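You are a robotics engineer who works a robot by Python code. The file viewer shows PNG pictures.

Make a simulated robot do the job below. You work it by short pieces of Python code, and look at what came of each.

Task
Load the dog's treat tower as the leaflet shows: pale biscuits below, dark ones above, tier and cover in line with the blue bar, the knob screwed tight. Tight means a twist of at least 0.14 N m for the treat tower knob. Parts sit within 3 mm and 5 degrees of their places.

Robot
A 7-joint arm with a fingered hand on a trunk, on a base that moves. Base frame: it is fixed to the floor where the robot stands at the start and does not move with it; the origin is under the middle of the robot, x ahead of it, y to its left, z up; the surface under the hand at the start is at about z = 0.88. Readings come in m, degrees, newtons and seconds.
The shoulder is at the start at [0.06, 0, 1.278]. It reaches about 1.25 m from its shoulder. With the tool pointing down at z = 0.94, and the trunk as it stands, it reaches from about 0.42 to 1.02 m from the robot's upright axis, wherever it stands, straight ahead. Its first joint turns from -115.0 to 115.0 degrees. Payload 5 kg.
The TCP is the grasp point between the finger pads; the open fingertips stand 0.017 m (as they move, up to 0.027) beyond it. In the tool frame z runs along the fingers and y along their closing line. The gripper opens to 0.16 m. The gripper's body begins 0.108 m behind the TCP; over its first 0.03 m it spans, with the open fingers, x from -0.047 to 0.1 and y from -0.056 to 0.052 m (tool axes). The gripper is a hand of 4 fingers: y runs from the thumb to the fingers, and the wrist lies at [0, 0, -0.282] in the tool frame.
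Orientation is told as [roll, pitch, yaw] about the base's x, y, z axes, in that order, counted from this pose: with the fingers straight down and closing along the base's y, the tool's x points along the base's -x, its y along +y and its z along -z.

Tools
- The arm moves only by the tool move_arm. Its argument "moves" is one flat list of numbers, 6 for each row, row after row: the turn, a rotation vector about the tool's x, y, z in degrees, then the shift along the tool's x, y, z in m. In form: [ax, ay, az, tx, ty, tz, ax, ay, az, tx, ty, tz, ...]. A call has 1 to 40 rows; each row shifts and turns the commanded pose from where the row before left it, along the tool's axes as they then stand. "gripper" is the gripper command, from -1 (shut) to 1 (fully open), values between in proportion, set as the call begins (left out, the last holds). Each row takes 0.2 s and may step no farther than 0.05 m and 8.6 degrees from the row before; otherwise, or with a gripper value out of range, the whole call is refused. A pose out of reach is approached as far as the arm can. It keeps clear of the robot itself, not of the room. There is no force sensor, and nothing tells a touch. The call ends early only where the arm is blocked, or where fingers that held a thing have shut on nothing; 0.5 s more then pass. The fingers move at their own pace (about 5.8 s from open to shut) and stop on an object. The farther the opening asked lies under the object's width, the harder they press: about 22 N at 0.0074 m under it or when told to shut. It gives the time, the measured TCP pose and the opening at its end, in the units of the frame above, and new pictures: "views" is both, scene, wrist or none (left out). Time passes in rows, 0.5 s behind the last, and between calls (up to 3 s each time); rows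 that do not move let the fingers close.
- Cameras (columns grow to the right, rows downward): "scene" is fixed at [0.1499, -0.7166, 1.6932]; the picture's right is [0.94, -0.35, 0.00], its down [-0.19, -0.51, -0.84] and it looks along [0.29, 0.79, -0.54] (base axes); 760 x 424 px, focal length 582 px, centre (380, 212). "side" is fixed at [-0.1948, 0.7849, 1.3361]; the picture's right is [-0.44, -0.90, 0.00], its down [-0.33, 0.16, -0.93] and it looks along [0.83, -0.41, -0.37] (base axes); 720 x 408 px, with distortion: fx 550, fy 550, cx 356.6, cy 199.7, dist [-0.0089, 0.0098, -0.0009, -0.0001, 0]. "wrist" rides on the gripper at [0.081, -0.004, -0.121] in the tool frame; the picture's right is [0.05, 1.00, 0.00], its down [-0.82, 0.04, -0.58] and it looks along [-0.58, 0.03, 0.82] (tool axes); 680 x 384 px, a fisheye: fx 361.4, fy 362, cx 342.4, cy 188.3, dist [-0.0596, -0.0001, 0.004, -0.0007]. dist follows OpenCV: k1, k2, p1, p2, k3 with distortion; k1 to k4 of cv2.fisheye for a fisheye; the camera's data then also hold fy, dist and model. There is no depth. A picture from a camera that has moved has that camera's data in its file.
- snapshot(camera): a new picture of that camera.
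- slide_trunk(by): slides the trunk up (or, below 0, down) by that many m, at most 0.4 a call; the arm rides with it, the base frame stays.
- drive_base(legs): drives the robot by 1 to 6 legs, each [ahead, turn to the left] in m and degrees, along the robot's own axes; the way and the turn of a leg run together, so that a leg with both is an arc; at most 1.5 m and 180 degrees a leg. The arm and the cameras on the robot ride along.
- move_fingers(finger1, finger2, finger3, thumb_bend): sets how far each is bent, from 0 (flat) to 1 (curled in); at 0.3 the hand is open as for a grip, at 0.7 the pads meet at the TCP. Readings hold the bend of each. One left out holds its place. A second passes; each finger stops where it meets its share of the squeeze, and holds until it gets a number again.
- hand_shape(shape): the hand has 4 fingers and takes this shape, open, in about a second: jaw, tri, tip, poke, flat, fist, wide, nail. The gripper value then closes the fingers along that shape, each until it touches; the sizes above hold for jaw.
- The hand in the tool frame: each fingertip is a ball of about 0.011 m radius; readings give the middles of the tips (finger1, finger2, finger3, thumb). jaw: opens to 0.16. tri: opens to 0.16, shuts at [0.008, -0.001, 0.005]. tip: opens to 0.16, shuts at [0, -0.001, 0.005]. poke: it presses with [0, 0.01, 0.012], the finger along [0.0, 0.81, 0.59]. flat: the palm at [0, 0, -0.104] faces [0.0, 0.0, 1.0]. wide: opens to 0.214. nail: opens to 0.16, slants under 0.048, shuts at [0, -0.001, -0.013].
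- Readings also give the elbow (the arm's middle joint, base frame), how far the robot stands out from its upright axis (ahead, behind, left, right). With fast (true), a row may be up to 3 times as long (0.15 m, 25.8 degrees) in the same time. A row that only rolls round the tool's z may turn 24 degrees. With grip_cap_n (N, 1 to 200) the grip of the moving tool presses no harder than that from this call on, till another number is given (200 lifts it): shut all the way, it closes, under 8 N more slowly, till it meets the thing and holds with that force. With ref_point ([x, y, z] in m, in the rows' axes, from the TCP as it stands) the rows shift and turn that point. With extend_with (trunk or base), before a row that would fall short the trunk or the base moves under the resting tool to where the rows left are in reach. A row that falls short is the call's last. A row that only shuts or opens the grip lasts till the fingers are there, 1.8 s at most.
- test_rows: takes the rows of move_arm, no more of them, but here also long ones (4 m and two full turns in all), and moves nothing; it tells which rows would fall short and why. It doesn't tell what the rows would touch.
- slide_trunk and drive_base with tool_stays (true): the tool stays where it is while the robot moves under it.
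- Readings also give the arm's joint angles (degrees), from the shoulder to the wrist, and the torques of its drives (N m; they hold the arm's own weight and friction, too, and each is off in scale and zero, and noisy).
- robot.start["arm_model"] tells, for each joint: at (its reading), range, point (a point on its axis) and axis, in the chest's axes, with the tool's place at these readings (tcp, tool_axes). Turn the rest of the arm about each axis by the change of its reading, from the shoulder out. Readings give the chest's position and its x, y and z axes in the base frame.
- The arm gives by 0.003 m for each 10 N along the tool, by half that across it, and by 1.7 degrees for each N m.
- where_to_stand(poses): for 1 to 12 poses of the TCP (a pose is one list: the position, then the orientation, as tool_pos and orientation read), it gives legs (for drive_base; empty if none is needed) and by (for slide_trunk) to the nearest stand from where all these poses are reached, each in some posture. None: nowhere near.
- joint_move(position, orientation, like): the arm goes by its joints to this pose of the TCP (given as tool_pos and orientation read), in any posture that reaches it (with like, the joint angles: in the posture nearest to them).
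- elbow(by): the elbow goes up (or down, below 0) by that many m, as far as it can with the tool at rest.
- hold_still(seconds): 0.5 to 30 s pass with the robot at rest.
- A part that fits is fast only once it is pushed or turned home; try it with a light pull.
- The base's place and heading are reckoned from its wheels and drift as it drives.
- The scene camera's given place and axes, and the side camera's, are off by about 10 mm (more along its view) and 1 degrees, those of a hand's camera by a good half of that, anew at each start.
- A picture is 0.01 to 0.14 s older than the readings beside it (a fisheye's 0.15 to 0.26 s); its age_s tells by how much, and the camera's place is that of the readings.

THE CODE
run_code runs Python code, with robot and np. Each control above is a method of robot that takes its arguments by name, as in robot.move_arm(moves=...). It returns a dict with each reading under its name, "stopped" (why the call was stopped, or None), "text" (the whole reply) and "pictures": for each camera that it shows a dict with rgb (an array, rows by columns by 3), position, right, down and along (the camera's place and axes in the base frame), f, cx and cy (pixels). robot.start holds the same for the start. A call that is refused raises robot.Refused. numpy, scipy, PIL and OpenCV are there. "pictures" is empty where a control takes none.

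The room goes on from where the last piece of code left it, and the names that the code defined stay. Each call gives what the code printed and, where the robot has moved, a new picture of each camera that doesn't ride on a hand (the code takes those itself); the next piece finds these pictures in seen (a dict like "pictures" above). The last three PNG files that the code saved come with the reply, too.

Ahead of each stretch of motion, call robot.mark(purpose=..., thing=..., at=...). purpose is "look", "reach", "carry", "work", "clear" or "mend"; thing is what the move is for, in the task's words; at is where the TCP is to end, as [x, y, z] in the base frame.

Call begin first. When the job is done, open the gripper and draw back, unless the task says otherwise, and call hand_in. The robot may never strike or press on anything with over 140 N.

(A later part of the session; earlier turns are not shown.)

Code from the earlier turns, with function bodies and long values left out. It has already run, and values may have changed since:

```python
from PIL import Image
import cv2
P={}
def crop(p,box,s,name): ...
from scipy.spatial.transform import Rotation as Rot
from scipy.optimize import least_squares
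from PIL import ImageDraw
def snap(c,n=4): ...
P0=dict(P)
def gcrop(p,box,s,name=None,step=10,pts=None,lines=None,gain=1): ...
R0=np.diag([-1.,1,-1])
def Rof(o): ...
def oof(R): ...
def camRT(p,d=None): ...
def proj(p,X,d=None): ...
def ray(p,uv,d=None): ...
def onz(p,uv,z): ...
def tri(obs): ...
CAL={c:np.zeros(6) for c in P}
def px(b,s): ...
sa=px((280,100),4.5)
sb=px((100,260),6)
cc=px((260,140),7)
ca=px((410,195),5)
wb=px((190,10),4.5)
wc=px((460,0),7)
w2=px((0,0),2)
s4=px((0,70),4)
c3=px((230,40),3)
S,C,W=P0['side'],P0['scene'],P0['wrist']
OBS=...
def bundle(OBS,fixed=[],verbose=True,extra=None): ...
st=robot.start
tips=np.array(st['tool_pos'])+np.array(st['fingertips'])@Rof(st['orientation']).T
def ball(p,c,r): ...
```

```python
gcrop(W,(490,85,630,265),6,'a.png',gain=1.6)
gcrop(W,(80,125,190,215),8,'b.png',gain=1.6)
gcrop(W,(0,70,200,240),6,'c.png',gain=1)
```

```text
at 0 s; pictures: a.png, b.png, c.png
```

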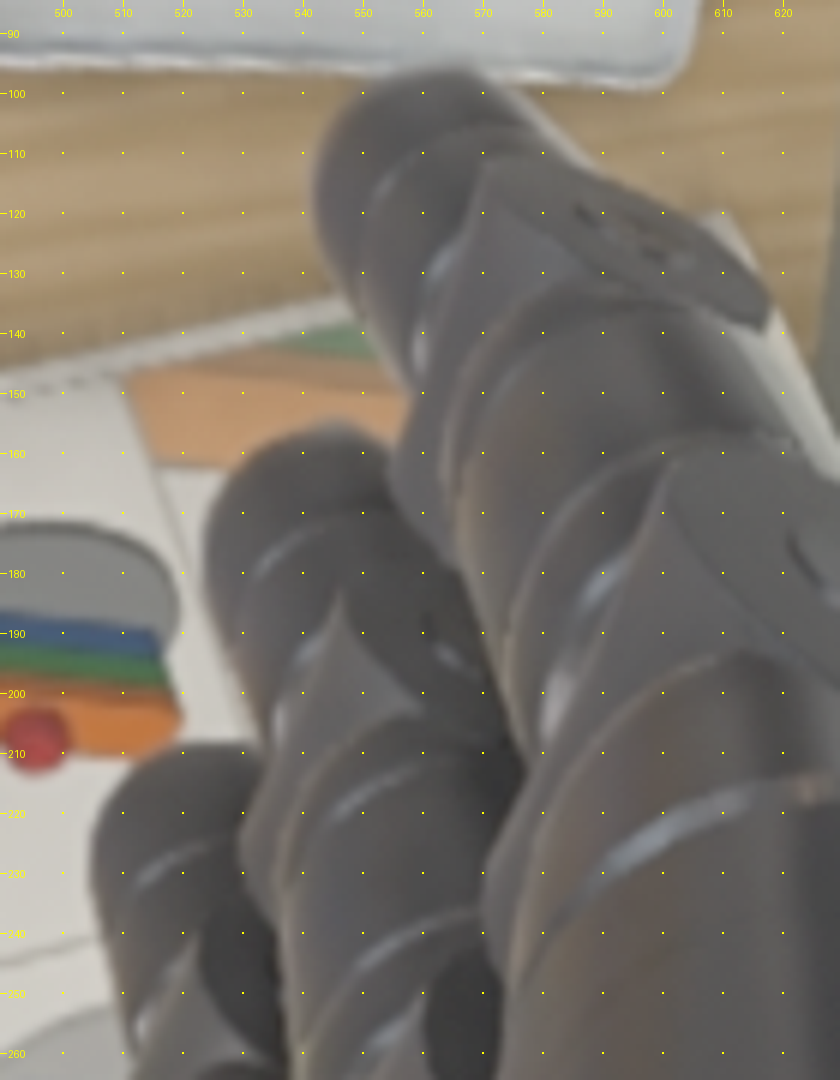

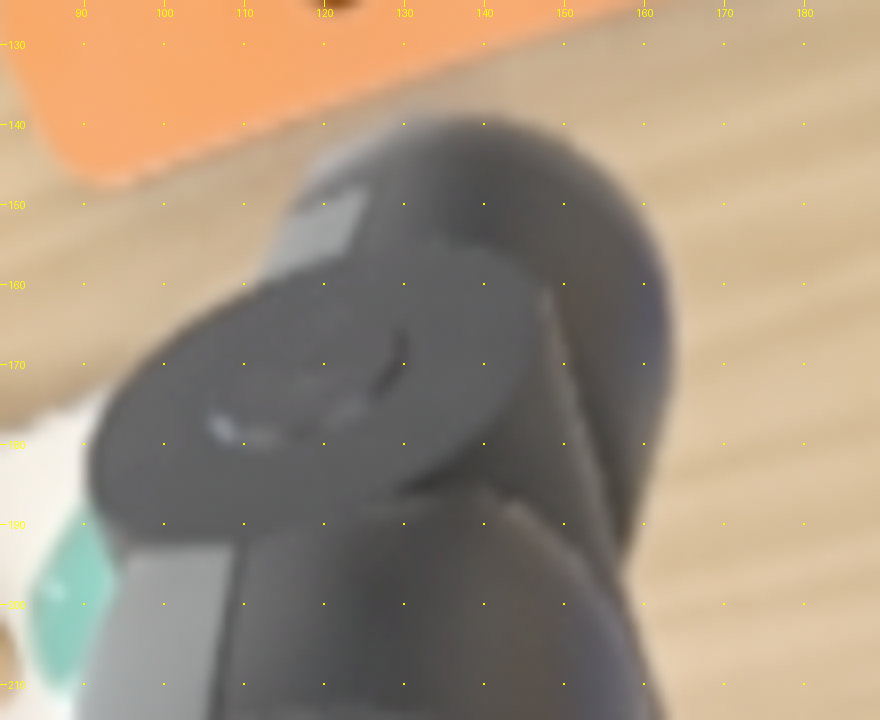

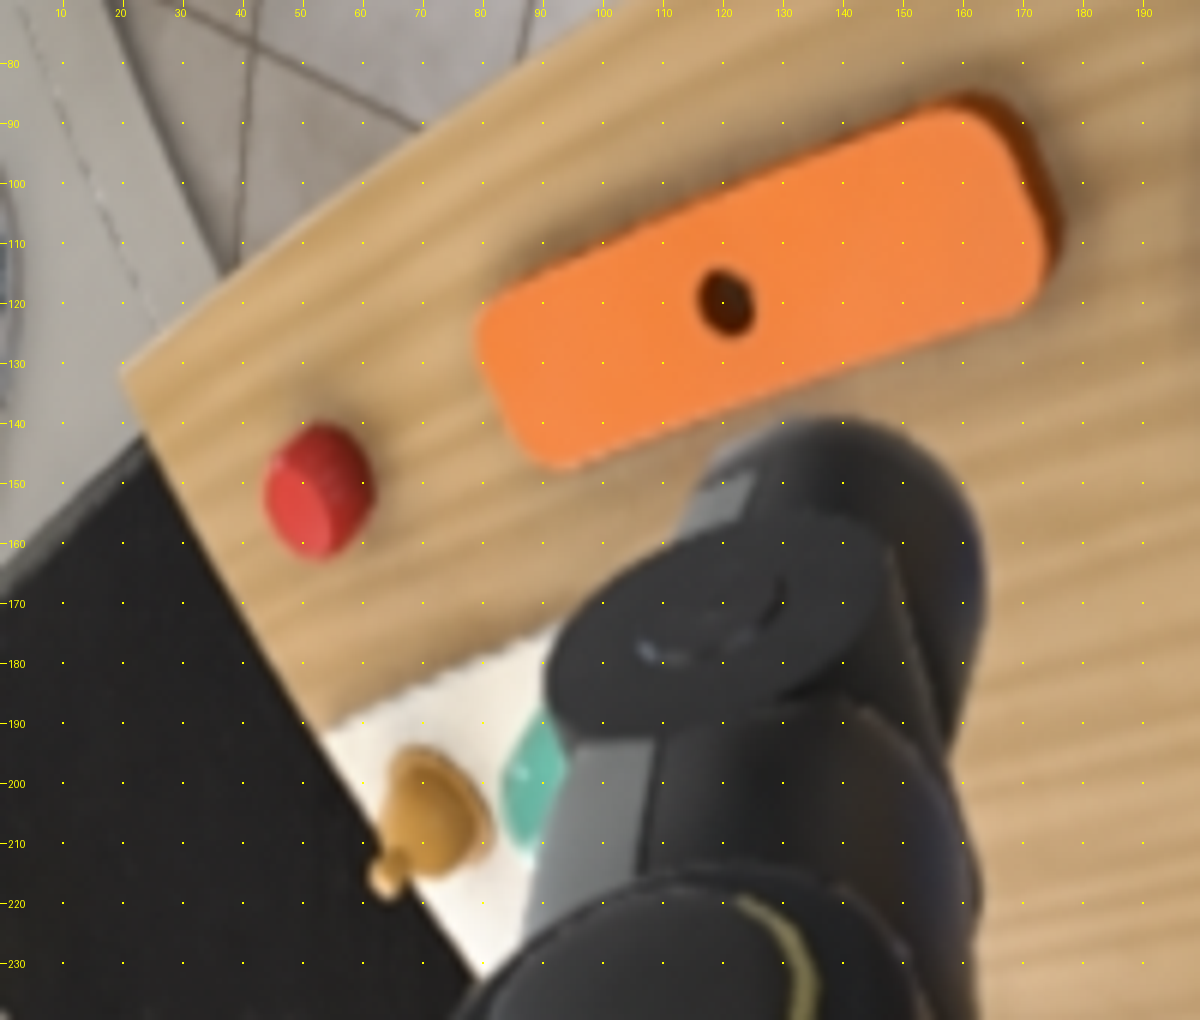

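```python
FIX=[(W,(561.5,119),tips[0],1.5),(W,(542.3,177.5),tips[1],1.5),(W,(522.2,228.5),tips[2],1.5),(W,(140.5,164.5),tips[3],1.5),
(S,(323.2,95.3),tips[0],.6),(S,(425.4,78.6),tips[3],.6),(C,(323,103.2),tips[0],.5),(C,(336,101.7),tips[1],.5),(C,(363.6,132),tips[3],.6)]
OBS['knob'].append((W,(49.3,153.7)))
X=bundle(OBS,FIX)
for p,uv,Y,s in FIX: print(p['cam'],(proj(p,Y)-uv).round(1))
def ortho(p,c,half,z,res=0.0002,name=None,yaw=0,step=0.01,lines=None,gain=1):
    # picture: up = +x(yawed), left = +y
    hx,hy=(half,half) if np.isscalar(half) else half
    a=np.arange(hx,-hx,-res); b=np.arange(hy,-hy,-res)
    A,B=np.meshgrid(a,b,indexing='ij'); cy,sy=np.cos(np.radians(yaw)),np.sin(np.radians(yaw))
    G=np.c_[c[0]+cy*A.ravel()-sy*B.ravel(),c[1]+sy*A.ravel()+cy*B.ravel(),np.full(A.size,z)]
    uv=proj(p,G).reshape(A.shape+(2,)).astype(np.float32)
    o=cv2.remap(p['rgb'],uv[...,0],uv[...,1],cv2.INTER_CUBIC)
    if gain!=1: o=(255*(o/255.)**(1/gain)).astype(np.uint8)
    im=Image.fromarray(o); d=ImageDraw.Draw(im)
    def T(x,y):
        dx,dy=x-c[0],y-c[1]; return ((hy-(-sy*dx+cy*dy))/res,(hx-(cy*dx+sy*dy))/res)
    if step:
        if yaw==0:
            xs=np.arange(np.ceil((c[0]-hx)/step),np.floor((c[0]+hx)/step)+1)*step; ys=np.arange(np.ceil((c[1]-hy)/step),np.floor((c[1]+hy)/step)+1)*step; TT=T
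        else:
            xs=np.arange(-int(hx/step),int(hx/step)+1)*step; ys=np.arange(-int(hy/step),int(hy/step)+1)*step; TT=lambda x,y:((hy-y)/res,(hx-x)/res)
        for x in xs:
            d.text((2,TT(x,0)[1]-5),'%.0f'%(x*1000),fill=(255,255,0))
            for y in ys:
                u,v=TT(x,y); d.rectangle([u-1,v-1,u+1,v+1],fill=(255,255,0))
        for y in ys: d.text((TT(0,y)[0]-8,2),'%.0f'%(y*1000),fill=(255,255,0))
    for L in (lines or []): d.line([T(q[0],q[1]) for q in L],fill=(0,255,255))
    if name: im.save(name)
    return im
ortho(S,(0.48,0.68),(.1,.14),X['pale1'][2],0.00025,'a.png')
ortho(W,(0.48,0.68),(.1,.14),X['pale1'][2],0.00025,'b.png')
ortho(W,(0.7,0.35),(.45,.65),X['tc1'][2],0.001,'c.png',step=.05)
```

```text
scene [0.75 0.92 0.41] [ 0.4  0.3 -0. ]
side [-0.65 -0.27 -0.15] [ 1.3 -7.5  0.4]
wrist [-0.08 -0.09  0.17] [-3.7 -0.5  8. ]
post [0.6273 0.339  0.966 ] [0.4, 0.3, 0.2]
bP-- [0.6035 0.3637 0.9188] [0.7, 0.3, 0.4]
bP-+ [0.5864 0.4156 0.9188] [0.2, 0.2, 0.2]
bP++ [0.6135 0.4239 0.9187] [0.9, 0.4, 0.4]
bP+- [0.6307 0.3722 0.9188] [0.4, 0.1, 0.2]
bM-- [0.6393 0.2536 0.9189] [0.7, 0.1, 0.4]
bM-+ [0.6223 0.3059 0.9188] [0.5, 0.1, 0.3]
bM++ [0.6493 0.3142 0.9188] [0.5, 0.1, 0.3]
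bM+- [0.6666 0.2617 0.9188] [0.3, 0.4, 0.2]
gh [0.9135 0.2594 0.9027] [0.4, 0.2, 0.4]
gP-- [0.8878 0.2814 0.9028] [0.1, 0.1]
gP-+ [0.8663 0.3313 0.9027] [0.4, 0.2]
gP++ [0.8925 0.3429 0.9027] [0.3, 0.2]
gP+- [0.9149 0.2936 0.9028] [0.3, 0.2]
gM-- [0.9373 0.1771 0.9028] [0.4, 0.2, 0.5]
gM-+ [0.9157 0.2265 0.9027] [0.3, 0.4, 0.5]
gM++ [0.941  0.2367 0.9028] [1.0, 0.1, 0.6]
gM+- [0.9631 0.1871 0.9028] [0.4, 0.3, 0.2]
oh [0.6369 0.0875 0.8962] [0.3, 0.2, 0.3]
knob [ 0.6875 -0.1019  0.9074] [0.4, 0.2, 0.4]
wb1 [0.8838 0.0811 0.8873] [0.7, 0.6]
wb2 [0.7249 0.0294 0.8883] [0.4, 0.4]
wb3 [ 0.7863 -0.158   0.8895] [0.1, 0.1, 0.1]
tc1 [ 1.1086 -0.0693  0.8808] [0.4, 0.4]
tc2 [ 0.6497 -0.2183  0.8812] [0.6, 0.1, 0.6]
teal [0.861  0.0282 1.0197] [0.0, 0.0]
pale1 [0.4492 0.7465 0.8958] [0.3, 0.0, 0.3]
pale2 [0.4627 0.6745 0.8958] [0.1, 0.3, 0.1]
dark1 [0.5214 0.6958 0.8958] [0.4, 0.2, 0.3]
dark2 [0.5267 0.6126 0.8958] [0.2, 0.1]
lf_br [0.7303 0.4603 0.882 ] [0.4, 1.2, 0.5]
lf_knob [0.7378 0.5246 0.9402] [0.0, 0.1, 0.0]
lf_tr [0.8698 0.5061 1.1426] [0.3, 0.4]
lf_bl [0.5957 0.855  0.8842] [0.2, 0.4]
bottle [0.5401 0.497  1.054 ] [0.2, 0.4]
wrist [-0.8  0.7]
wrist [ 0.1 -0.4]
wrist [-0.4 -2. ]
wrist [-1.1  0.2]
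side [-0.7 -0.6]
side [0.1 0.4]
scene [0.5 0.3]
scene [-0.2 -0. ]
scene [-0.3 -0.7]
at 0 s; pictures: a.png, b.png, c.png
```

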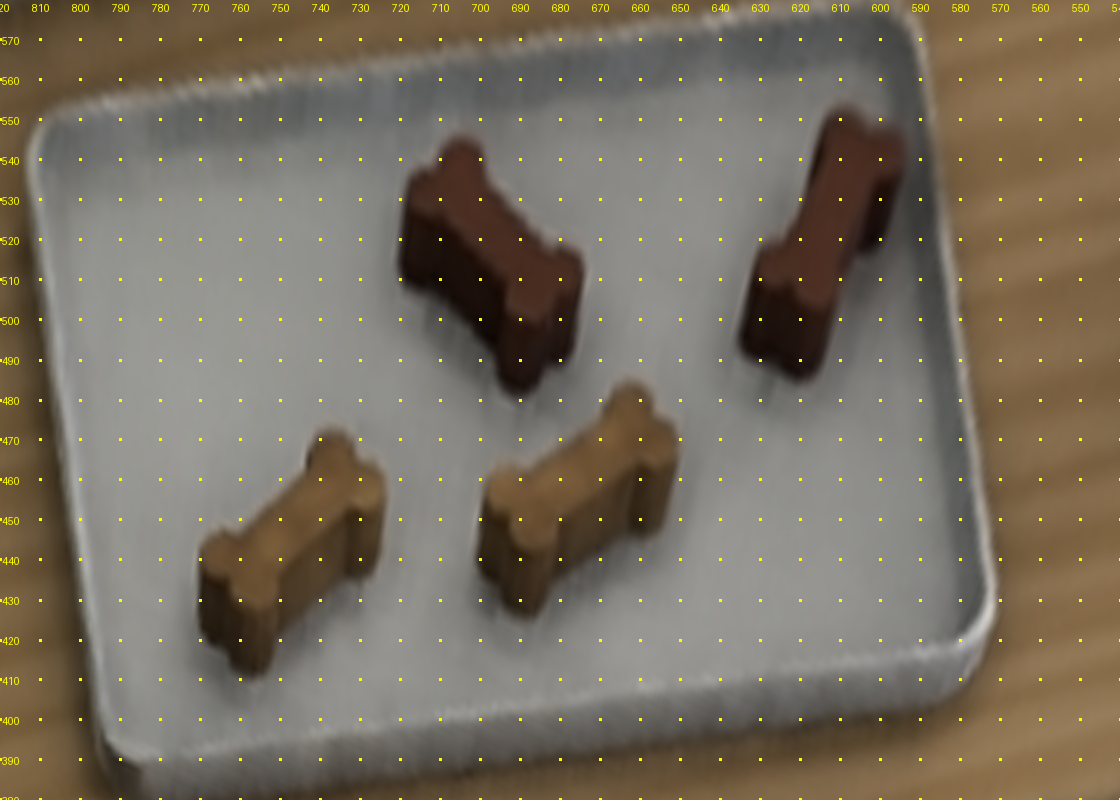

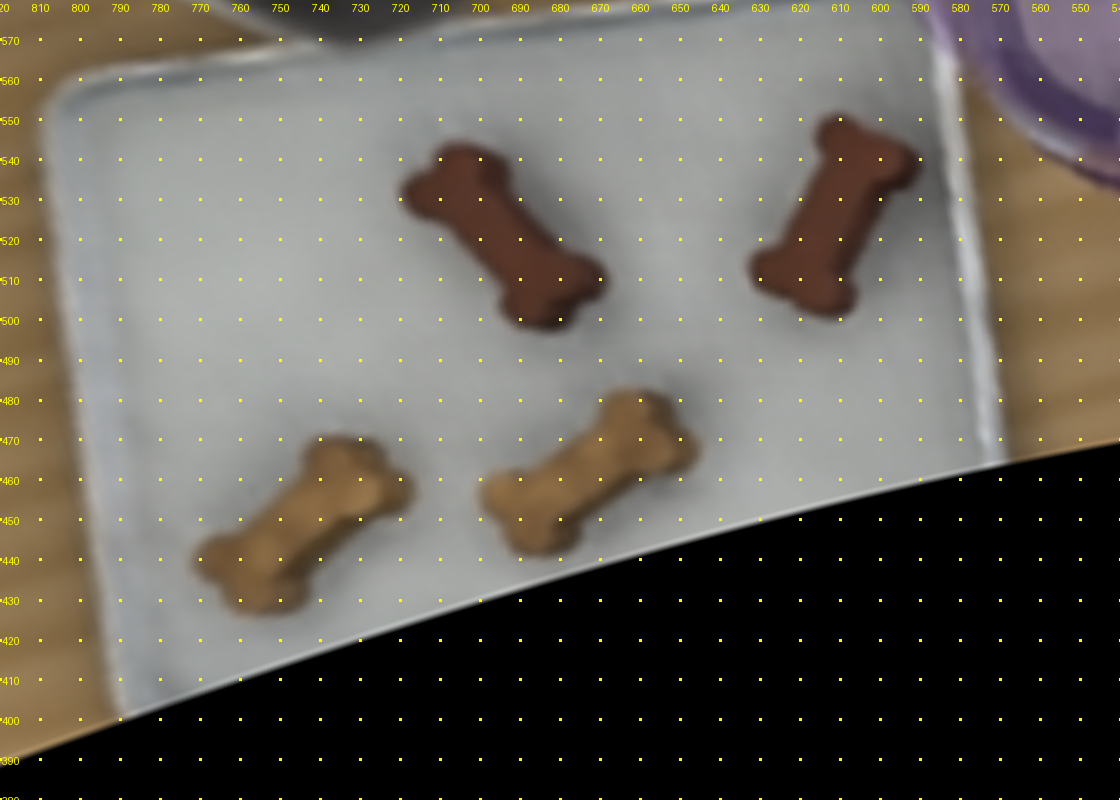

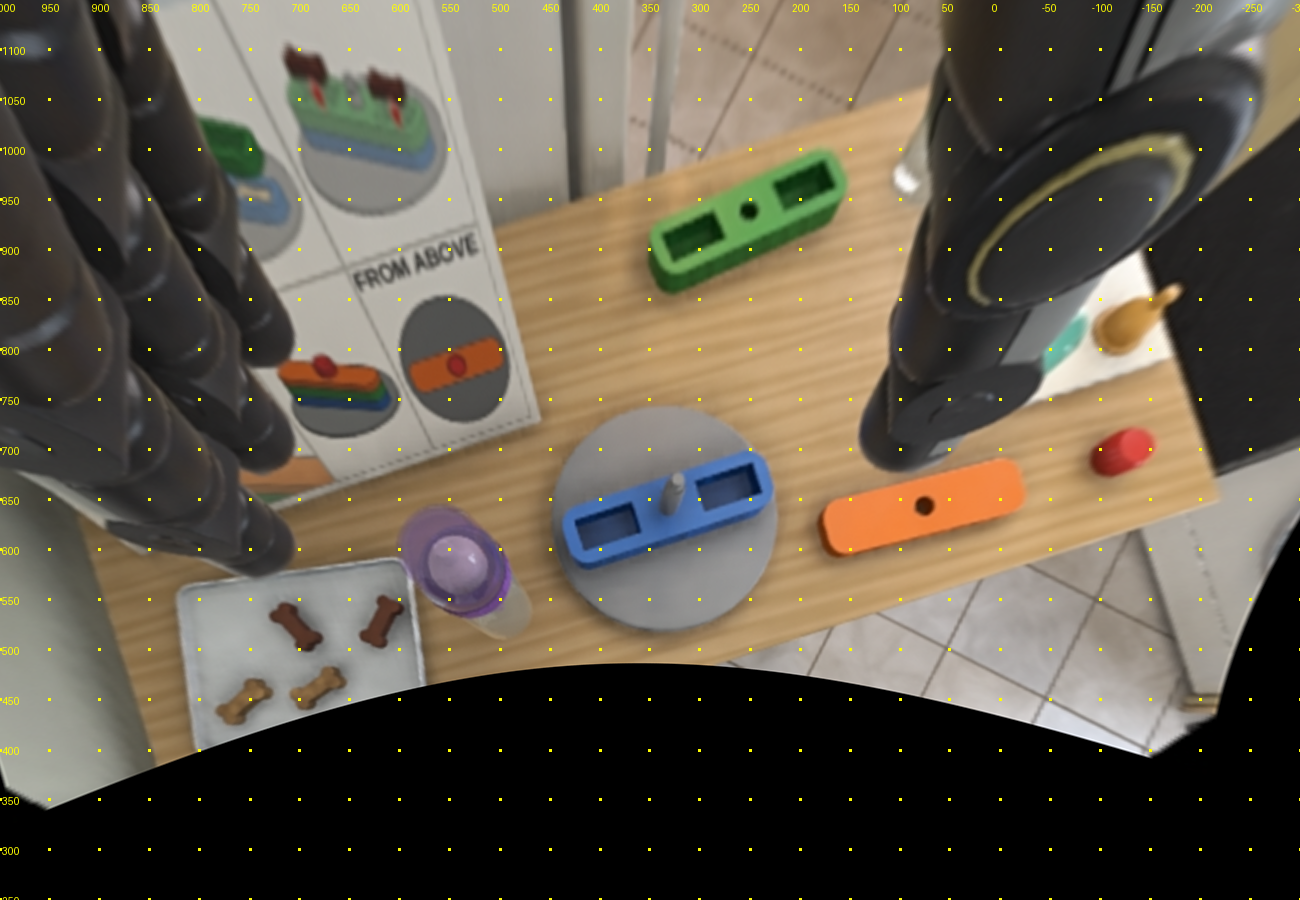

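```python
from scipy.interpolate import CubicSpline
r=robot.snapshot(camera='wrist'); print({k:v for k,v in r.items() if k not in('pictures',)})
CUR={'p':np.array(st['tool_pos'],float),'o':np.array([0.,0,0])}
def G(w): return float(np.clip(w/0.08-1,-1,1))
def plan(wps,v=0.04,w=8.0,blend=0.04,start=None,vend=None):
    """wps: [(pos, yaw or rpy)], corners rounded, eased at both ends. gives poses"""
    s=start or CUR
    Q=[np.r_[s['p'],s['o']]]+[np.r_[p,([0,0,o] if np.isscalar(o) else o)] for p,o in wps]
    D=[Q[0]]
    for i in range(1,len(Q)-1):
        a,b,c=Q[i-1:i+2]; la=np.linalg.norm((b-a)[:3])+1e-9; lc=np.linalg.norm((c-b)[:3])+1e-9
        A=b+(a-b)*min(.5,blend/la); Cc=b+(c-b)*min(.5,blend/lc)
        D+= [(1-t)**2*A+2*t*(1-t)*b+t*t*Cc for t in np.linspace(0,1,15)]
    D=np.array(D+[Q[-1]]); d=np.diff(D,axis=0)
    cost=np.maximum(np.linalg.norm(d[:,:3],axis=1)/v,np.linalg.norm(d[:,3:],axis=1)/w); cs=np.r_[0,np.cumsum(cost)]
    n=1
    while True:
        k=np.arange(n); sp=np.minimum(1,np.minimum((k+1)*.45,(n-k)*.35))
        if sp.sum()>=cs[-1]: break
        n+=1
    ss=np.cumsum(sp)/sp.sum()*cs[-1]
    return np.array([[np.interp(x,cs,D[:,j]) for j in range(6)] for x in ss])
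def torows(poses,start=None):
    s=start or CUR; p=s['p']; R=Rof(s['o']); rows=[]
    for q in poses:
        R2=Rof(q[3:]); rows+=list(Rot.from_matrix(R.T@R2).as_rotvec(degrees=True))+list(R.T@(q[:3]-p)); p=q[:3]; R=R2
    return [float(x) for x in rows]
def test(wps):
    poses=[np.r_[p,([0,0,o] if np.isscalar(o) else o)] for p,o in wps]
    print(robot.test_rows(moves=torows(poses))['text'])
test([((.45,.72,1.12),110),((.449,.7465,1.0),135),((.449,.7465,.9),135),((.449,.7465,1.11),135),((.6085,.394,1.11),108),((.6085,.394,.937),108),((.644,.284,.937),108),((.9135,.259,.91),113),((.637,.0875,.9),103)])
test([((.46,.67,1.12),-55),((.46,.67,.9),-55),((.644,.284,.937),-72),((.9135,.259,1.),-67),((.9135,.259,.91),-67),((.637,.0875,.9),-77),((.6875,-.102,.9),40)])
```

```text
{'stopped': None, 'text': 'taken', 'taken': ''}
every row is in reach
fingertips at the last pose, as now bent (base frame): [[0.556, 0.039, 0.895], [0.549, 0.068, 0.895], [0.543, 0.098, 0.895], [0.727, 0.109, 0.898]]
every row is in reach
fingertips at the last pose, as now bent (base frame): [[0.607, -0.051, 0.895], [0.63, -0.032, 0.895], [0.653, -0.013, 0.895], [0.747, -0.171, 0.898]]
at 0 s; pictures: scene, side
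```

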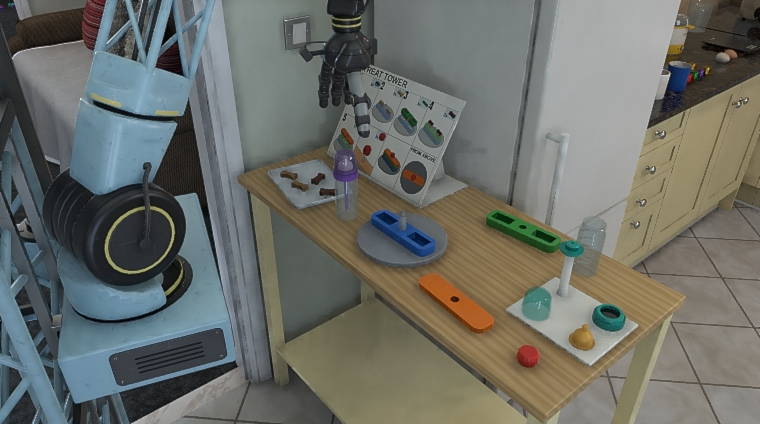

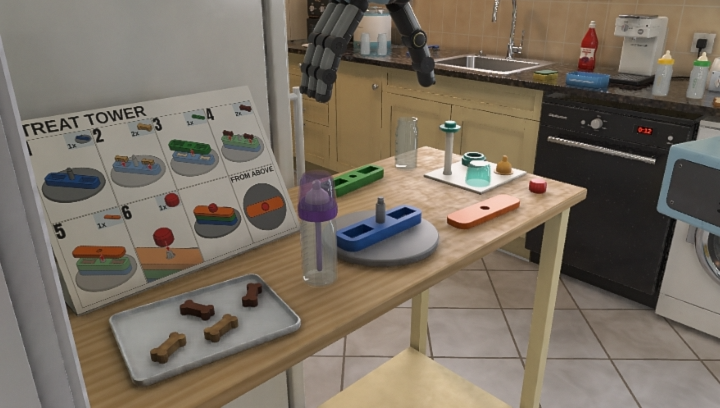

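```python
LOG=[]
def show(r):
    global LAST
    LAST=r; LOG.append((dict(CUR),{k:v for k,v in r.items() if k!='pictures'}))
    for k in ['stopped','time','tool_pos','orientation','width','bend','fingertips','joint angles','joint torques']: print(k,r.get(k),end=' | ')
    print('cmd',CUR['p'].round(4),CUR['o'].round(1))
    if r.get('stopped'): print(r['text'])
def go(wps,grip=None,cap=None,wait=0,**kw):
    poses=plan(wps,**kw); a={}
    if grip is not None: a['gripper']=G(grip)
    if cap is not None: a['grip_cap_n']=cap
    r=robot.move_arm(moves=torows(poses)+[0.]*6*wait,**a)
    CUR['p']=poses[-1][:3].copy(); CUR['o']=poses[-1][3:].copy(); show(r); return r
def grip(w,cap=None,n=1):
    a={} if cap is None else {'grip_cap_n':cap}
    r=robot.move_arm(moves=[0.]*6*n,gripper=G(w),**a); show(r); return r
def look(n=4):
    o=[snap(c,n) for c in ['wrist','side','scene']]
    for p in o: p['r']={k:v for k,v in LAST.items() if k!='pictures'}; p['cmd']=dict(CUR)
    return o
def tipsof(r): return np.array(r['tool_pos'])+np.array(r['fingertips'])@Rof(r['orientation']).T
robot.mark(purpose='reach',thing='pale biscuit',at=[.449,.7465,.902])
show(robot.hand_shape(shape='tip'))
go([((.449,.7465,1.14),115),((.449,.7465,.965),135)],grip=0.03,blend=.12)
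W1,S1,C1=look()
print(LAST['text'])
gcrop(W1,(0,0,680,384),2,'a.png',step=50,lines=[ball(W1,t,.011) for t in tipsof(LAST)],pts=[proj(W1,X[n]) for n in ['pale1','pale2','dark1','dark2']])
```

```text
stopped None | time 0.9 | tool_pos [0.5245, 0.412, 1.1988] | orientation [0.0, 0.1, 0.0] | width 0.1602 | bend [0.02, 0.3, 0.02, 0.25] | fingertips [[0.0299, 0.1242, -0.0145], [0.0001, 0.0904, 0.0069], [-0.0307, 0.1244, -0.0138], [0.0003, -0.0928, 0.0035]] | joint angles [-25.9, 23.1, 19.7, 104.9, -9.5, 53.6, -40.2] | joint torques [-0.03, -32.43, 4.52, -14.13, 0.39, -0.34, 0.12] | cmd [0.5245 0.412  1.1988] [0. 0. 0.]
stopped None | time 5.4 | tool_pos [0.4502, 0.7472, 0.9658] | orientation [0.1, -0.1, 135.1] | width 0.0303 | bend [0.05, 0.63, 0.05, 0.62] | fingertips [[0.0299, 0.1188, -0.0105], [0.0003, 0.0259, 0.0065], [-0.0296, 0.1186, -0.0098], [0.0002, -0.028, 0.0044]] | joint angles [-41.9, 66.2, 40.5, 68.4, -43.1, 60.0, -139.2] | joint torques [-1.59, -49.39, 12.5, -10.98, 0.32, -0.21, 0.18] | cmd [0.449  0.7465 0.965 ] [  0.   0. 135.]
time: 5.4
tool_pos: [0.4502, 0.7472, 0.9658]
orientation: [0.1, -0.1, 135.1]
width: 0.0303
shape: tip
bend: [0.05, 0.63, 0.05, 0.62]
fingertips: [[0.0299, 0.1188, -0.0105], [0.0003, 0.0259, 0.0065], [-0.0296, 0.1186, -0.0098], [0.0002, -0.028, 0.0044]]
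joint angles: [-41.9, 66.2, 40.5, 68.4, -43.1, 60.0, -139.2]
joint torques: [-1.59, -49.39, 12.5, -10.98, 0.32, -0.21, 0.18]
elbow: [0.3909, 0.3344, 1.4508]
joints allow a turn about the tool's z of: [360.0, -40.0]
trunk travel left (down, up): [-0.633, 0.357]
robot x, y, heading: [-0.0032, -0.0012, 0.1]
stands out: [0.536, 0.31, 0.816, 0.35]
chest position: [-0.0, 0.0012, 1.2779]
chest axes: [[1.0, 0.0, -0.0002], [0.0, 1.0, -0.0003], [0.0002, 0.0003, 1.0]]
at 5 s; pictures: scene, side, a.png
```

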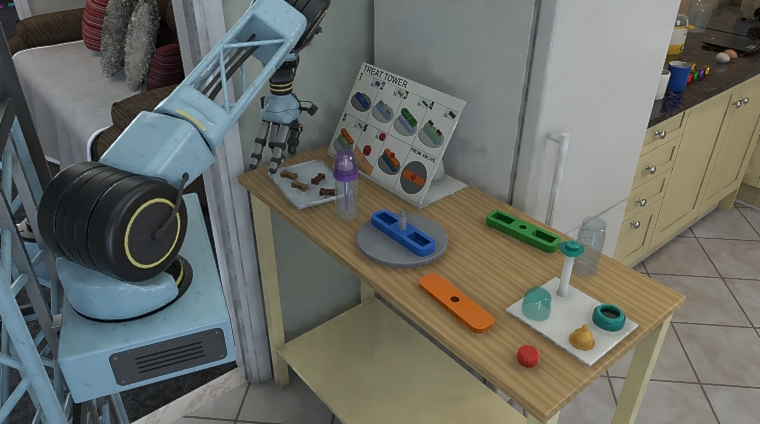

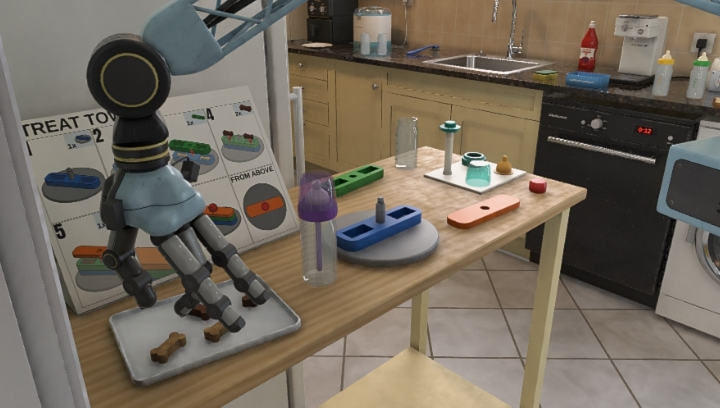

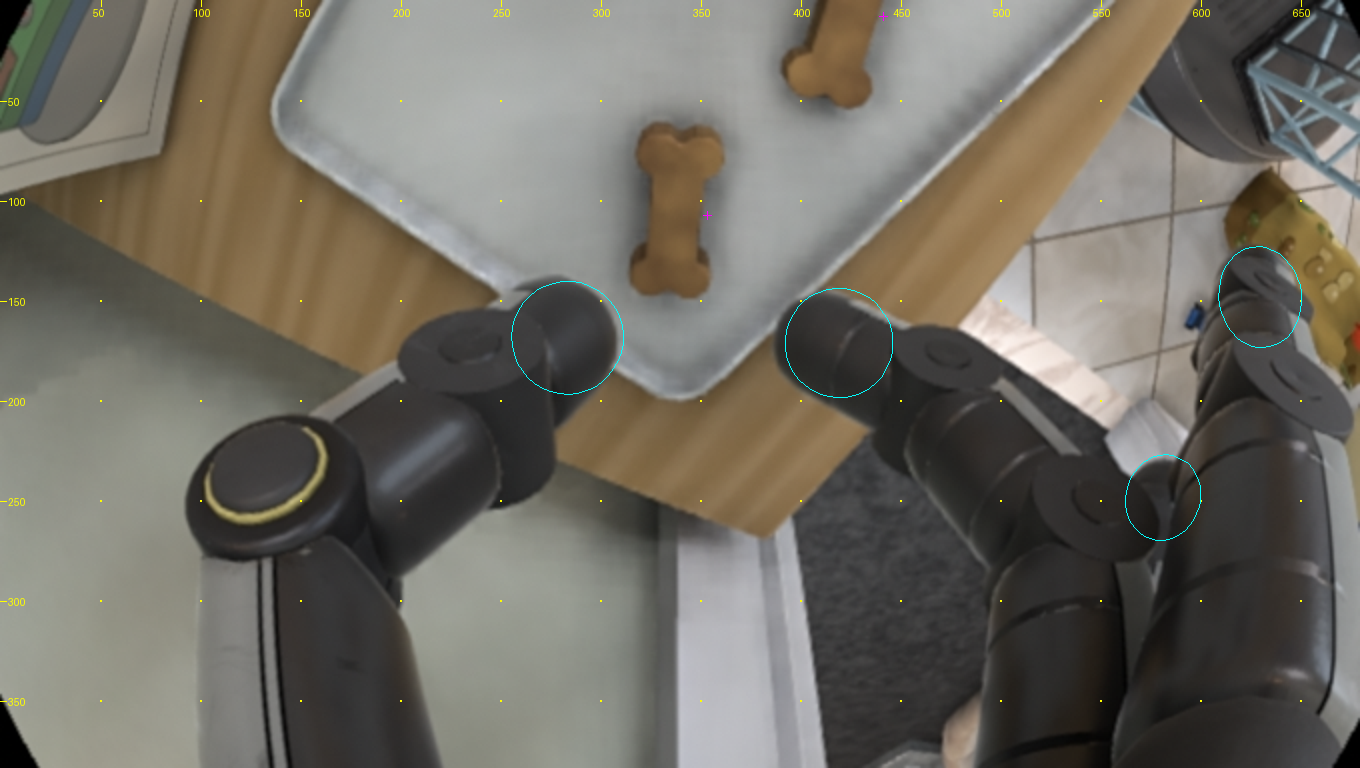

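```python
print([proj(W1,X[n]).round(1) for n in ['pale1','pale2','dark1','dark2','lf_bl']])
W['r']={k:v for k,v in st.items() if k!='pictures'}
for p in [W,W1]:
    R=Rof(p['r']['orientation']); print(R.T@(p['position']-p['r']['tool_pos']), (R.T@camRT(p,np.zeros(6))[0]).round(4).T.tolist())
gcrop(W1,(240,0,480,220),5,'a.png',gain=1.3)
gcrop(S1,(90,220,310,400),6,'b.png',lines=[ball(S1,t,.011) for t in tipsof(LAST)],gain=1.4)
gcrop(C1,(230,90,350,215),8,'c.png',lines=[ball(C1,t,.011) for t in tipsof(LAST)],gain=1.4)
```

```text
[array([353.4, 107. ]), array([441.2,   7.8]), array([332.5, -51.3]), array([ 448.7, -139.9]), array([87.8, 69.9])]
[ 0.08081333 -0.0025     -0.12215914] [[0.0505, 0.9987, 0.0006], [-0.814, 0.0415, -0.5794], [-0.5787, 0.0288, 0.815]]
[ 0.07984359 -0.00488284 -0.12034824] [[0.0514, 0.9987, 0.0017], [-0.8151, 0.043, -0.5777], [-0.577, 0.0283, 0.8162]]
at 5 s; pictures: a.png, b.png, c.png
```

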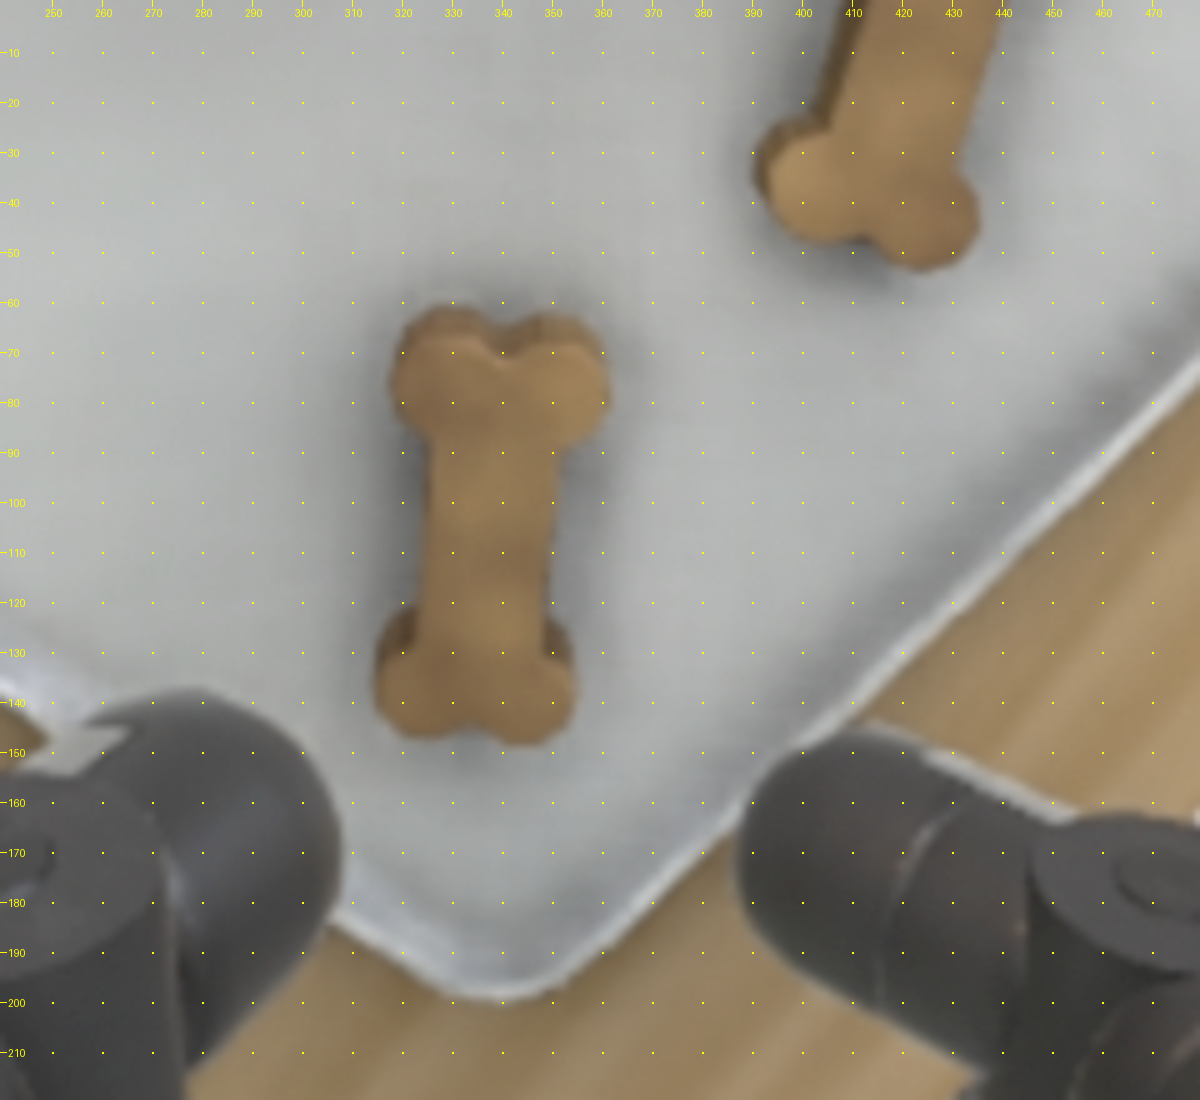

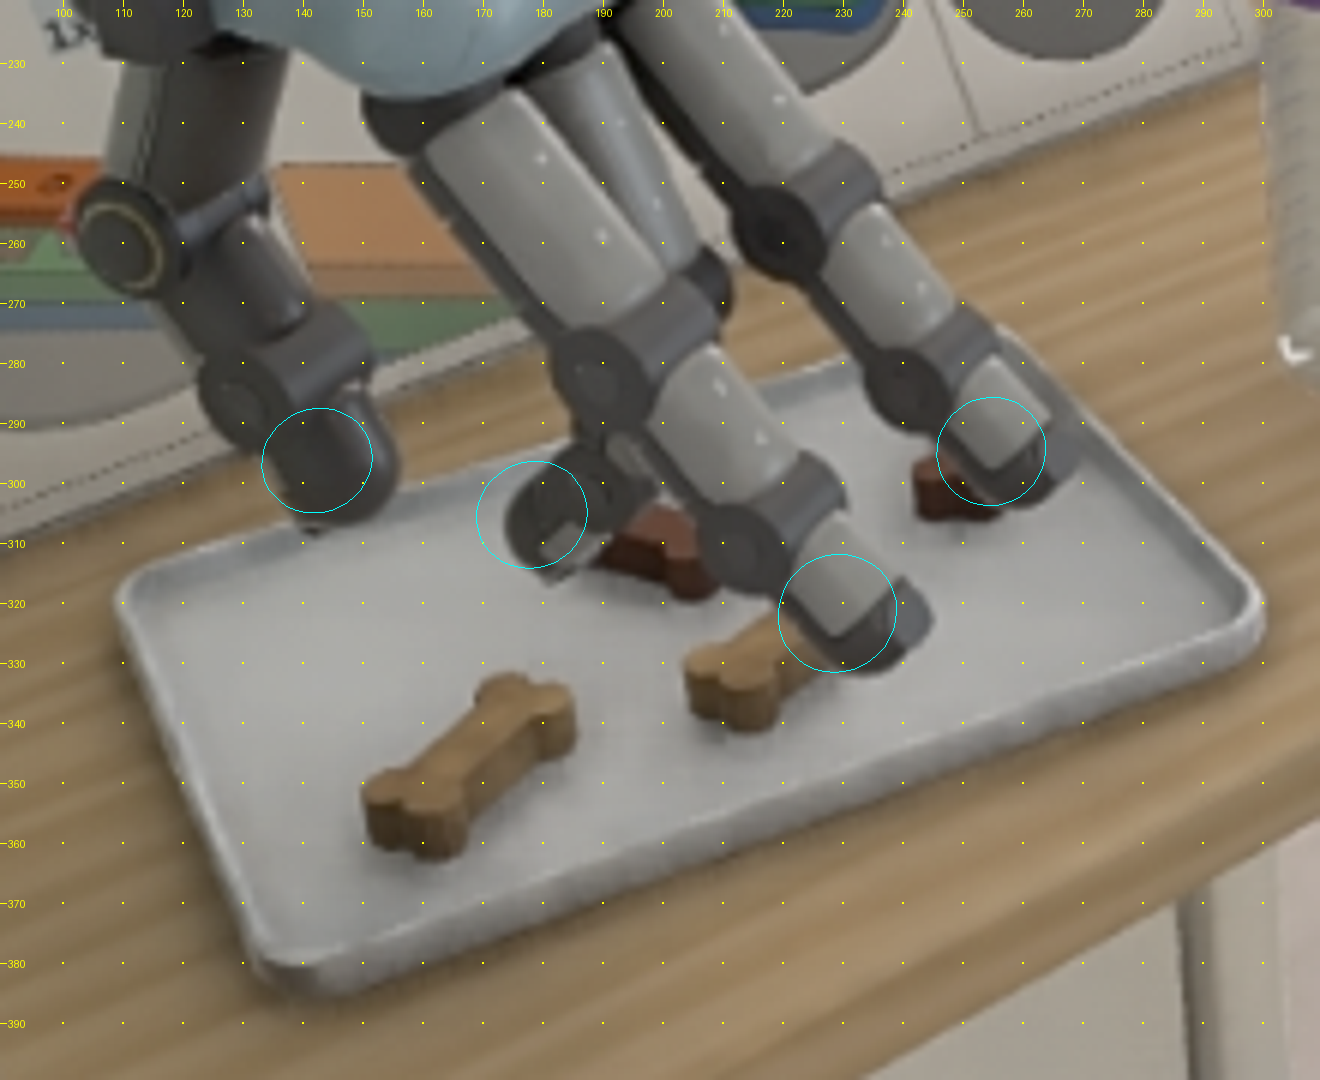

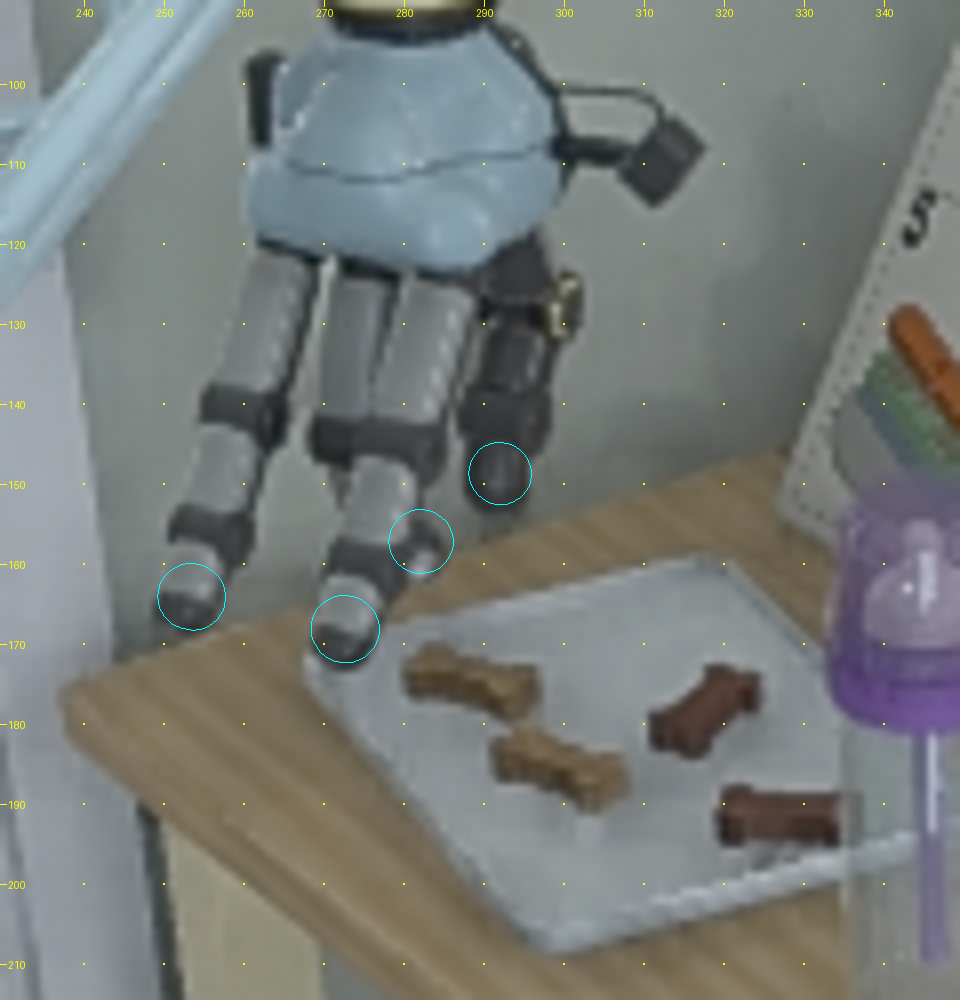

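```python
RC=np.array([[0.051,0.9987,0.001],[-0.8146,0.042,-0.5785],[-0.578,0.0286,0.8156]]).T
U,_,Vt=np.linalg.svd(RC); RC=U@Vt; TC=np.array([0.081,-0.004,-0.121])
def handpose(w):
    R,t=camRT(w,np.zeros(6)); Rt=R@RC.T; return Rt,t-Rt@TC
print(handpose(W)[1],oof(handpose(W)[0]),handpose(W1)[1],oof(handpose(W1)[0]))
a5=px((240,0),5); b6=px((90,220),6); c8=px((230,90),8); t8=px((80,125),8); f6=px((490,85),6)
t0=np.array([[0.03,0.0902,0.0066],[0,0.0902,0.0066],[-.03,0.0902,0.0066],[0,-.0927,.0039]])
t1=np.array(W1['r']['fingertips'])
SIL=[(W,t0[3],1,[t8(*q) for q in [(675,335),(660,250),(620,185),(560,138),(490,116)]]),
(W,t0[0],0,[f6(*q) for q in [(312,195),(322,145),(355,100),(400,74),(322,250)]]),
(W,t0[1],0,[f6(*q) for q in [(203,555),(215,500),(250,455),(295,430)]]),
(W,t0[2],0,[f6(*q) for q in [(90,865),(100,810),(135,770),(180,747)]]),
(W1,t1[3],1,[a5(*q) for q in [(342,850),(335,800),(310,752),(270,714),(335,895)]]),
(W1,t1[1],0,[a5(*q) for q in [(734,850),(742,805),(770,768),(810,742),(745,908),(775,950)]])]
# (fixed-camera picture, uv, wrist picture of that stop, tool point, sigma)
HF=[(S,(323.2,95.3),W,t0[0],.6),(S,(425.4,78.0),W,t0[3],.6),(C,(323,103.2),W,t0[0],.5),(C,(336,101.7),W,t0[1],.5),(C,(363.6,131.6),W,t0[3],.6),
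(S1,b6(340,465),W1,t1[3],.6),(S1,b6(554,524),W1,t1[1],.6),(C1,c8(496,478),W1,t1[3],.5)]
OBS['pale1']=[(S,sb(410,502)),(C,cc(203,238)),(W,wc(912,154)),(W1,a5(486,545))]
OBS['p1a']=[(S,sb(443,447)),(W1,a5(446,388))]
OBS['p1b']=[(S,sb(488,458)),(W1,a5(554,396))]
OBS['p1c']=[(S,sb(329,545)),(W1,a5(424,692))]
OBS['p1d']=[(S,sb(375,557)),(W1,a5(524,699))]
OBS['p2c']=[(S,sb(650,419)),(W1,a5(826,186))]
OBS['p2d']=[(S,sb(687,433)),(W1,a5(922,216))]
OBS['lf_bl']=[(S,s4(310,976)),(C,cc(468,97)),(W1,w2(161,152))]
OBS['lf_bl2']=[(S,s4(331,950)),(W1,w2(149,133))]
OBS['tc3']=[(C,c8(58,688)),(W1,w2(767,539))]
def nud(p,e):
    q=dict(p); R=Rot.from_rotvec(e[:3]).as_matrix(); c=handpose(p)[1]
    for k in ['right','down','along']: q[k]=R@p[k]
    q['position']=c+R@(p['position']-c)+e[3:]; return q
RAD=np.array([.010,.0125]); FS={c:1. for c in CAL}
def bundle2(verbose=True,sf=1e-5,extra=None,sp=0.0005):
    global RAD,NUD
    names=list(OBS); X0=np.array([tri(OBS[n]) for n in names]); cams=['scene','side','wrist']
    pics={}
    for j,n in enumerate(names):
        for p,uv in OBS[n]:
            e=pics.setdefault(id(p),[p,[],[]]); e[1].append(j); e[2].append(uv)
    ws=[e[0] for e in pics.values() if e[0]['cam']=='wrist']; nw=len(ws); o=23+6*nw
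    def res(x,det=False):
        D={c:x[6*i:6*i+6] for i,c in enumerate(cams)}; rad=x[18:20]; fs=dict(zip(cams,1+x[20:23])); E=x[23:o].reshape(-1,6); Y=x[o:].reshape(-1,3); X=dict(zip(names,Y))
        N={id(w):nud(w,e) for w,e in zip(ws,E)}
        def F(p):
            q=dict(N.get(id(p),p)); q['fy']=q.get('fy',q['f'])*fs[p['cam']]; q['f']=q['f']*fs[p['cam']]; return q
        r=[]
        for p,j,uv in pics.values():
            e=proj(F(p),Y[j],D[p['cam']])-uv; r+=list(e.ravel()/.5)
            if det: k=np.linalg.norm(e,axis=1); print(p['cam'],'rms',np.sqrt((k**2).mean()).round(2),'worst',names[j[k.argmax()]],k.max().round(1))
        for p,uv,w,t,s in HF:
            R,c=handpose(F(w)); e=proj(F(p),c+R@t,D[p['cam']])-uv; r+=list(e/s)
            if det: print('HF',p['cam'],e.round(1))
        for w,t,k,uv in SIL:
            R,c=handpose(F(w)); a,v=ray(F(w),uv,D['wrist']); e=np.linalg.norm(np.cross(v,c+R@t-a),axis=1)-rad[k]; r+=list(e/.0006)
            if det: print('SIL',(e*1000).round(1))
        for c in cams:
            k=0.6 if c=='wrist' else 1
            r+=list(D[c][:3]/np.radians(.8*k))+list(D[c][3:]/(np.array([.008,.008,.015])*k))
        r+=list(x[20:23]/sf)+list(E[:,:3].ravel()/np.radians(.08))+list(E[:,3:].ravel()/sp)
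        for g,s in [([n for n in names if n[:2] in('bP','bM')],.0003),([n for n in names if n[:2] in('gP','gM')],.0003),(['tc1','tc2','tc3'],.001),([n for n in names if n[:2] in('pa','da','p1','p2','d1','d2')],.0003)]:
            z=np.array([X[n][2] for n in g]); r+=list((z-z.mean())/s)
        if extra: r+=list(extra(X))
        return np.array(r)
    s=least_squares(res,np.r_[np.concatenate([CAL[c] for c in cams]),RAD,np.zeros(3+6*nw),X0.ravel()],loss='soft_l1',f_scale=2,x_scale=0.001,max_nfev=25)
    for i,c in enumerate(cams): CAL[c]=s.x[6*i:6*i+6].copy(); print(c,np.degrees(CAL[c][:3]).round(2),(CAL[c][3:]*1000).round(1))
    RAD=s.x[18:20]; print('cost',s.cost,'rad',RAD,'f',s.x[20:23].round(4)); NUD={id(w):e for w,e in zip(ws,s.x[23:o].reshape(-1,6))}
    for e in NUD.values(): print('nud',np.degrees(e[:3]).round(2),(e[3:]*1000).round(1))
    if verbose: res(s.x,True)
    return dict(zip(names,s.x[o:].reshape(-1,3)))
for sf in [0.01,1e-5]:
    X=bundle2(sf=sf)
    for n in ['post','bP--','gh','oh','knob','tc1','tc2','tc3','pale1','pale2','dark1','dark2','p1a','p1b','p1c','p1d','bottle']: print(n,X[n].round(4))
```

```text
[0.52481144 0.41352382 1.20004155] [ 0.02632875  0.0426778  -0.02250323] [0.45013124 0.74859477 0.96506328] [ 5.33627720e-02 -4.20662963e-02  1.35128794e+02]
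scene [0.88 1.23 0.62] [-7.5  2.5 -3.2]
side [-0.74 -0.11  0.13] [-4.  -8.5 -5.7]
wrist [-0.18 -0.18  0.56] [-1.  -0.4  8.6]
cost 38.669441647877406 rad [0.00951966 0.01311487] f [-0.0001  0.0003 -0.0022]
nud [ 0.02 -0.    0.02] [ 0.1  0.1 -0.1]
nud [ 0.01 -0.   -0.01] [-0.1 -0.1  0.1]
side rms 0.43 worst bP++ 1.0
scene rms 0.35 worst lf_br 1.1
wrist rms 0.34 worst pale1 0.6
wrist rms 0.15 worst p1b 0.2
HF side [-0.  -0.7]
HF side [0.  0.5]
HF scene [0.4 0.2]
HF scene [-0.2 -0.1]
HF scene [ 0.  -0.6]
HF side [-0.   0.1]
HF side [ 0.1 -0.9]
HF scene [-0.1  0.4]
SIL [ 0.4  0.4  0.2 -0.1 -0.3]
SIL [-0.3 -0.2 -0.2  0.2 -0.4]
SIL [-0.3 -0.2  0.   0.5]
SIL [-0.1 -0.  -0.4 -0.2]
SIL [-0.  -0.  -0.1 -0.3 -0. ]
SIL [0.2 0.4 0.2 0.2 0.2 0.4]
post [0.6279 0.3414 0.9652]
bP-- [0.6043 0.3666 0.9177]
gh [0.9153 0.2599 0.9014]
oh [0.6361 0.089  0.8944]
knob [ 0.6857 -0.1016  0.9052]
tc1 [ 1.11   -0.0711  0.878 ]
tc2 [ 0.647  -0.2182  0.8784]
tc3 [0.3163 0.8262 0.8777]
pale1 [0.4522 0.7522 0.8955]
pale2 [0.4647 0.6795 0.8955]
dark1 [0.5238 0.7006 0.8956]
dark2 [0.5286 0.617  0.8956]
p1a [0.4687 0.7427 0.8957]
p1b [0.4603 0.7348 0.8957]
p1c [0.4437 0.77   0.8956]
p1d [0.4353 0.762  0.8956]
bottle [0.5413 0.5    1.0542]
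scene [0.84 1.22 0.64] [-7.5  1.7 -3.2]
side [-0.79 -0.16  0.12] [-3.3 -9.2 -5.2]
wrist [-0.16 -0.18  0.56] [-1.  -0.3  7.9]
cost 39.183404727515935 rad [0.00944418 0.01305893] f [ 0.  0. -0.]
nud [ 0.02 -0.    0.03] [ 0.1  0.2 -0.1]
nud [ 0.01 -0.   -0.01] [-0.1 -0.2  0.1]
side rms 0.43 worst bP++ 1.0
scene rms 0.35 worst lf_br 1.1
wrist rms 0.34 worst tc2 0.6
wrist rms 0.14 worst p1b 0.2
HF side [-0.1 -0.7]
HF side [0.1 0.4]
HF scene [0.3 0.1]
HF scene [-0.2 -0.2]
HF scene [-0.  -0.6]
HF side [-0.1  0.1]
HF side [ 0.  -0.8]
HF scene [-0.1  0.3]
SIL [ 0.3  0.3  0.1 -0.1 -0.3]
SIL [-0.4 -0.3 -0.1  0.3 -0.5]
SIL [-0.3 -0.2 -0.   0.5]
SIL [-0.1 -0.1 -0.4 -0.2]
SIL [ 0.   0.  -0.1 -0.2  0. ]
SIL [0.2 0.4 0.2 0.3 0.3 0.4]
post [0.6279 0.3415 0.9651]
bP-- [0.6043 0.3667 0.9176]
gh [0.9154 0.2602 0.901 ]
oh [0.6362 0.0893 0.8941]
knob [ 0.6861 -0.1011  0.9047]
tc1 [ 1.1105 -0.0706  0.8774]
tc2 [ 0.6475 -0.2176  0.8778]
tc3 [0.3161 0.8263 0.8773]
pale1 [0.4523 0.7521 0.8954]
pale2 [0.4648 0.6794 0.8954]
dark1 [0.5239 0.7006 0.8955]
dark2 [0.5287 0.6169 0.8955]
p1a [0.4688 0.7426 0.8956]
p1b [0.4604 0.7347 0.8956]
p1c [0.4438 0.7699 0.8955]
p1d [0.4354 0.762  0.8955]
bottle [0.5413 0.5    1.0541]
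at 5 s; pictures: none, as the robot has not moved
```

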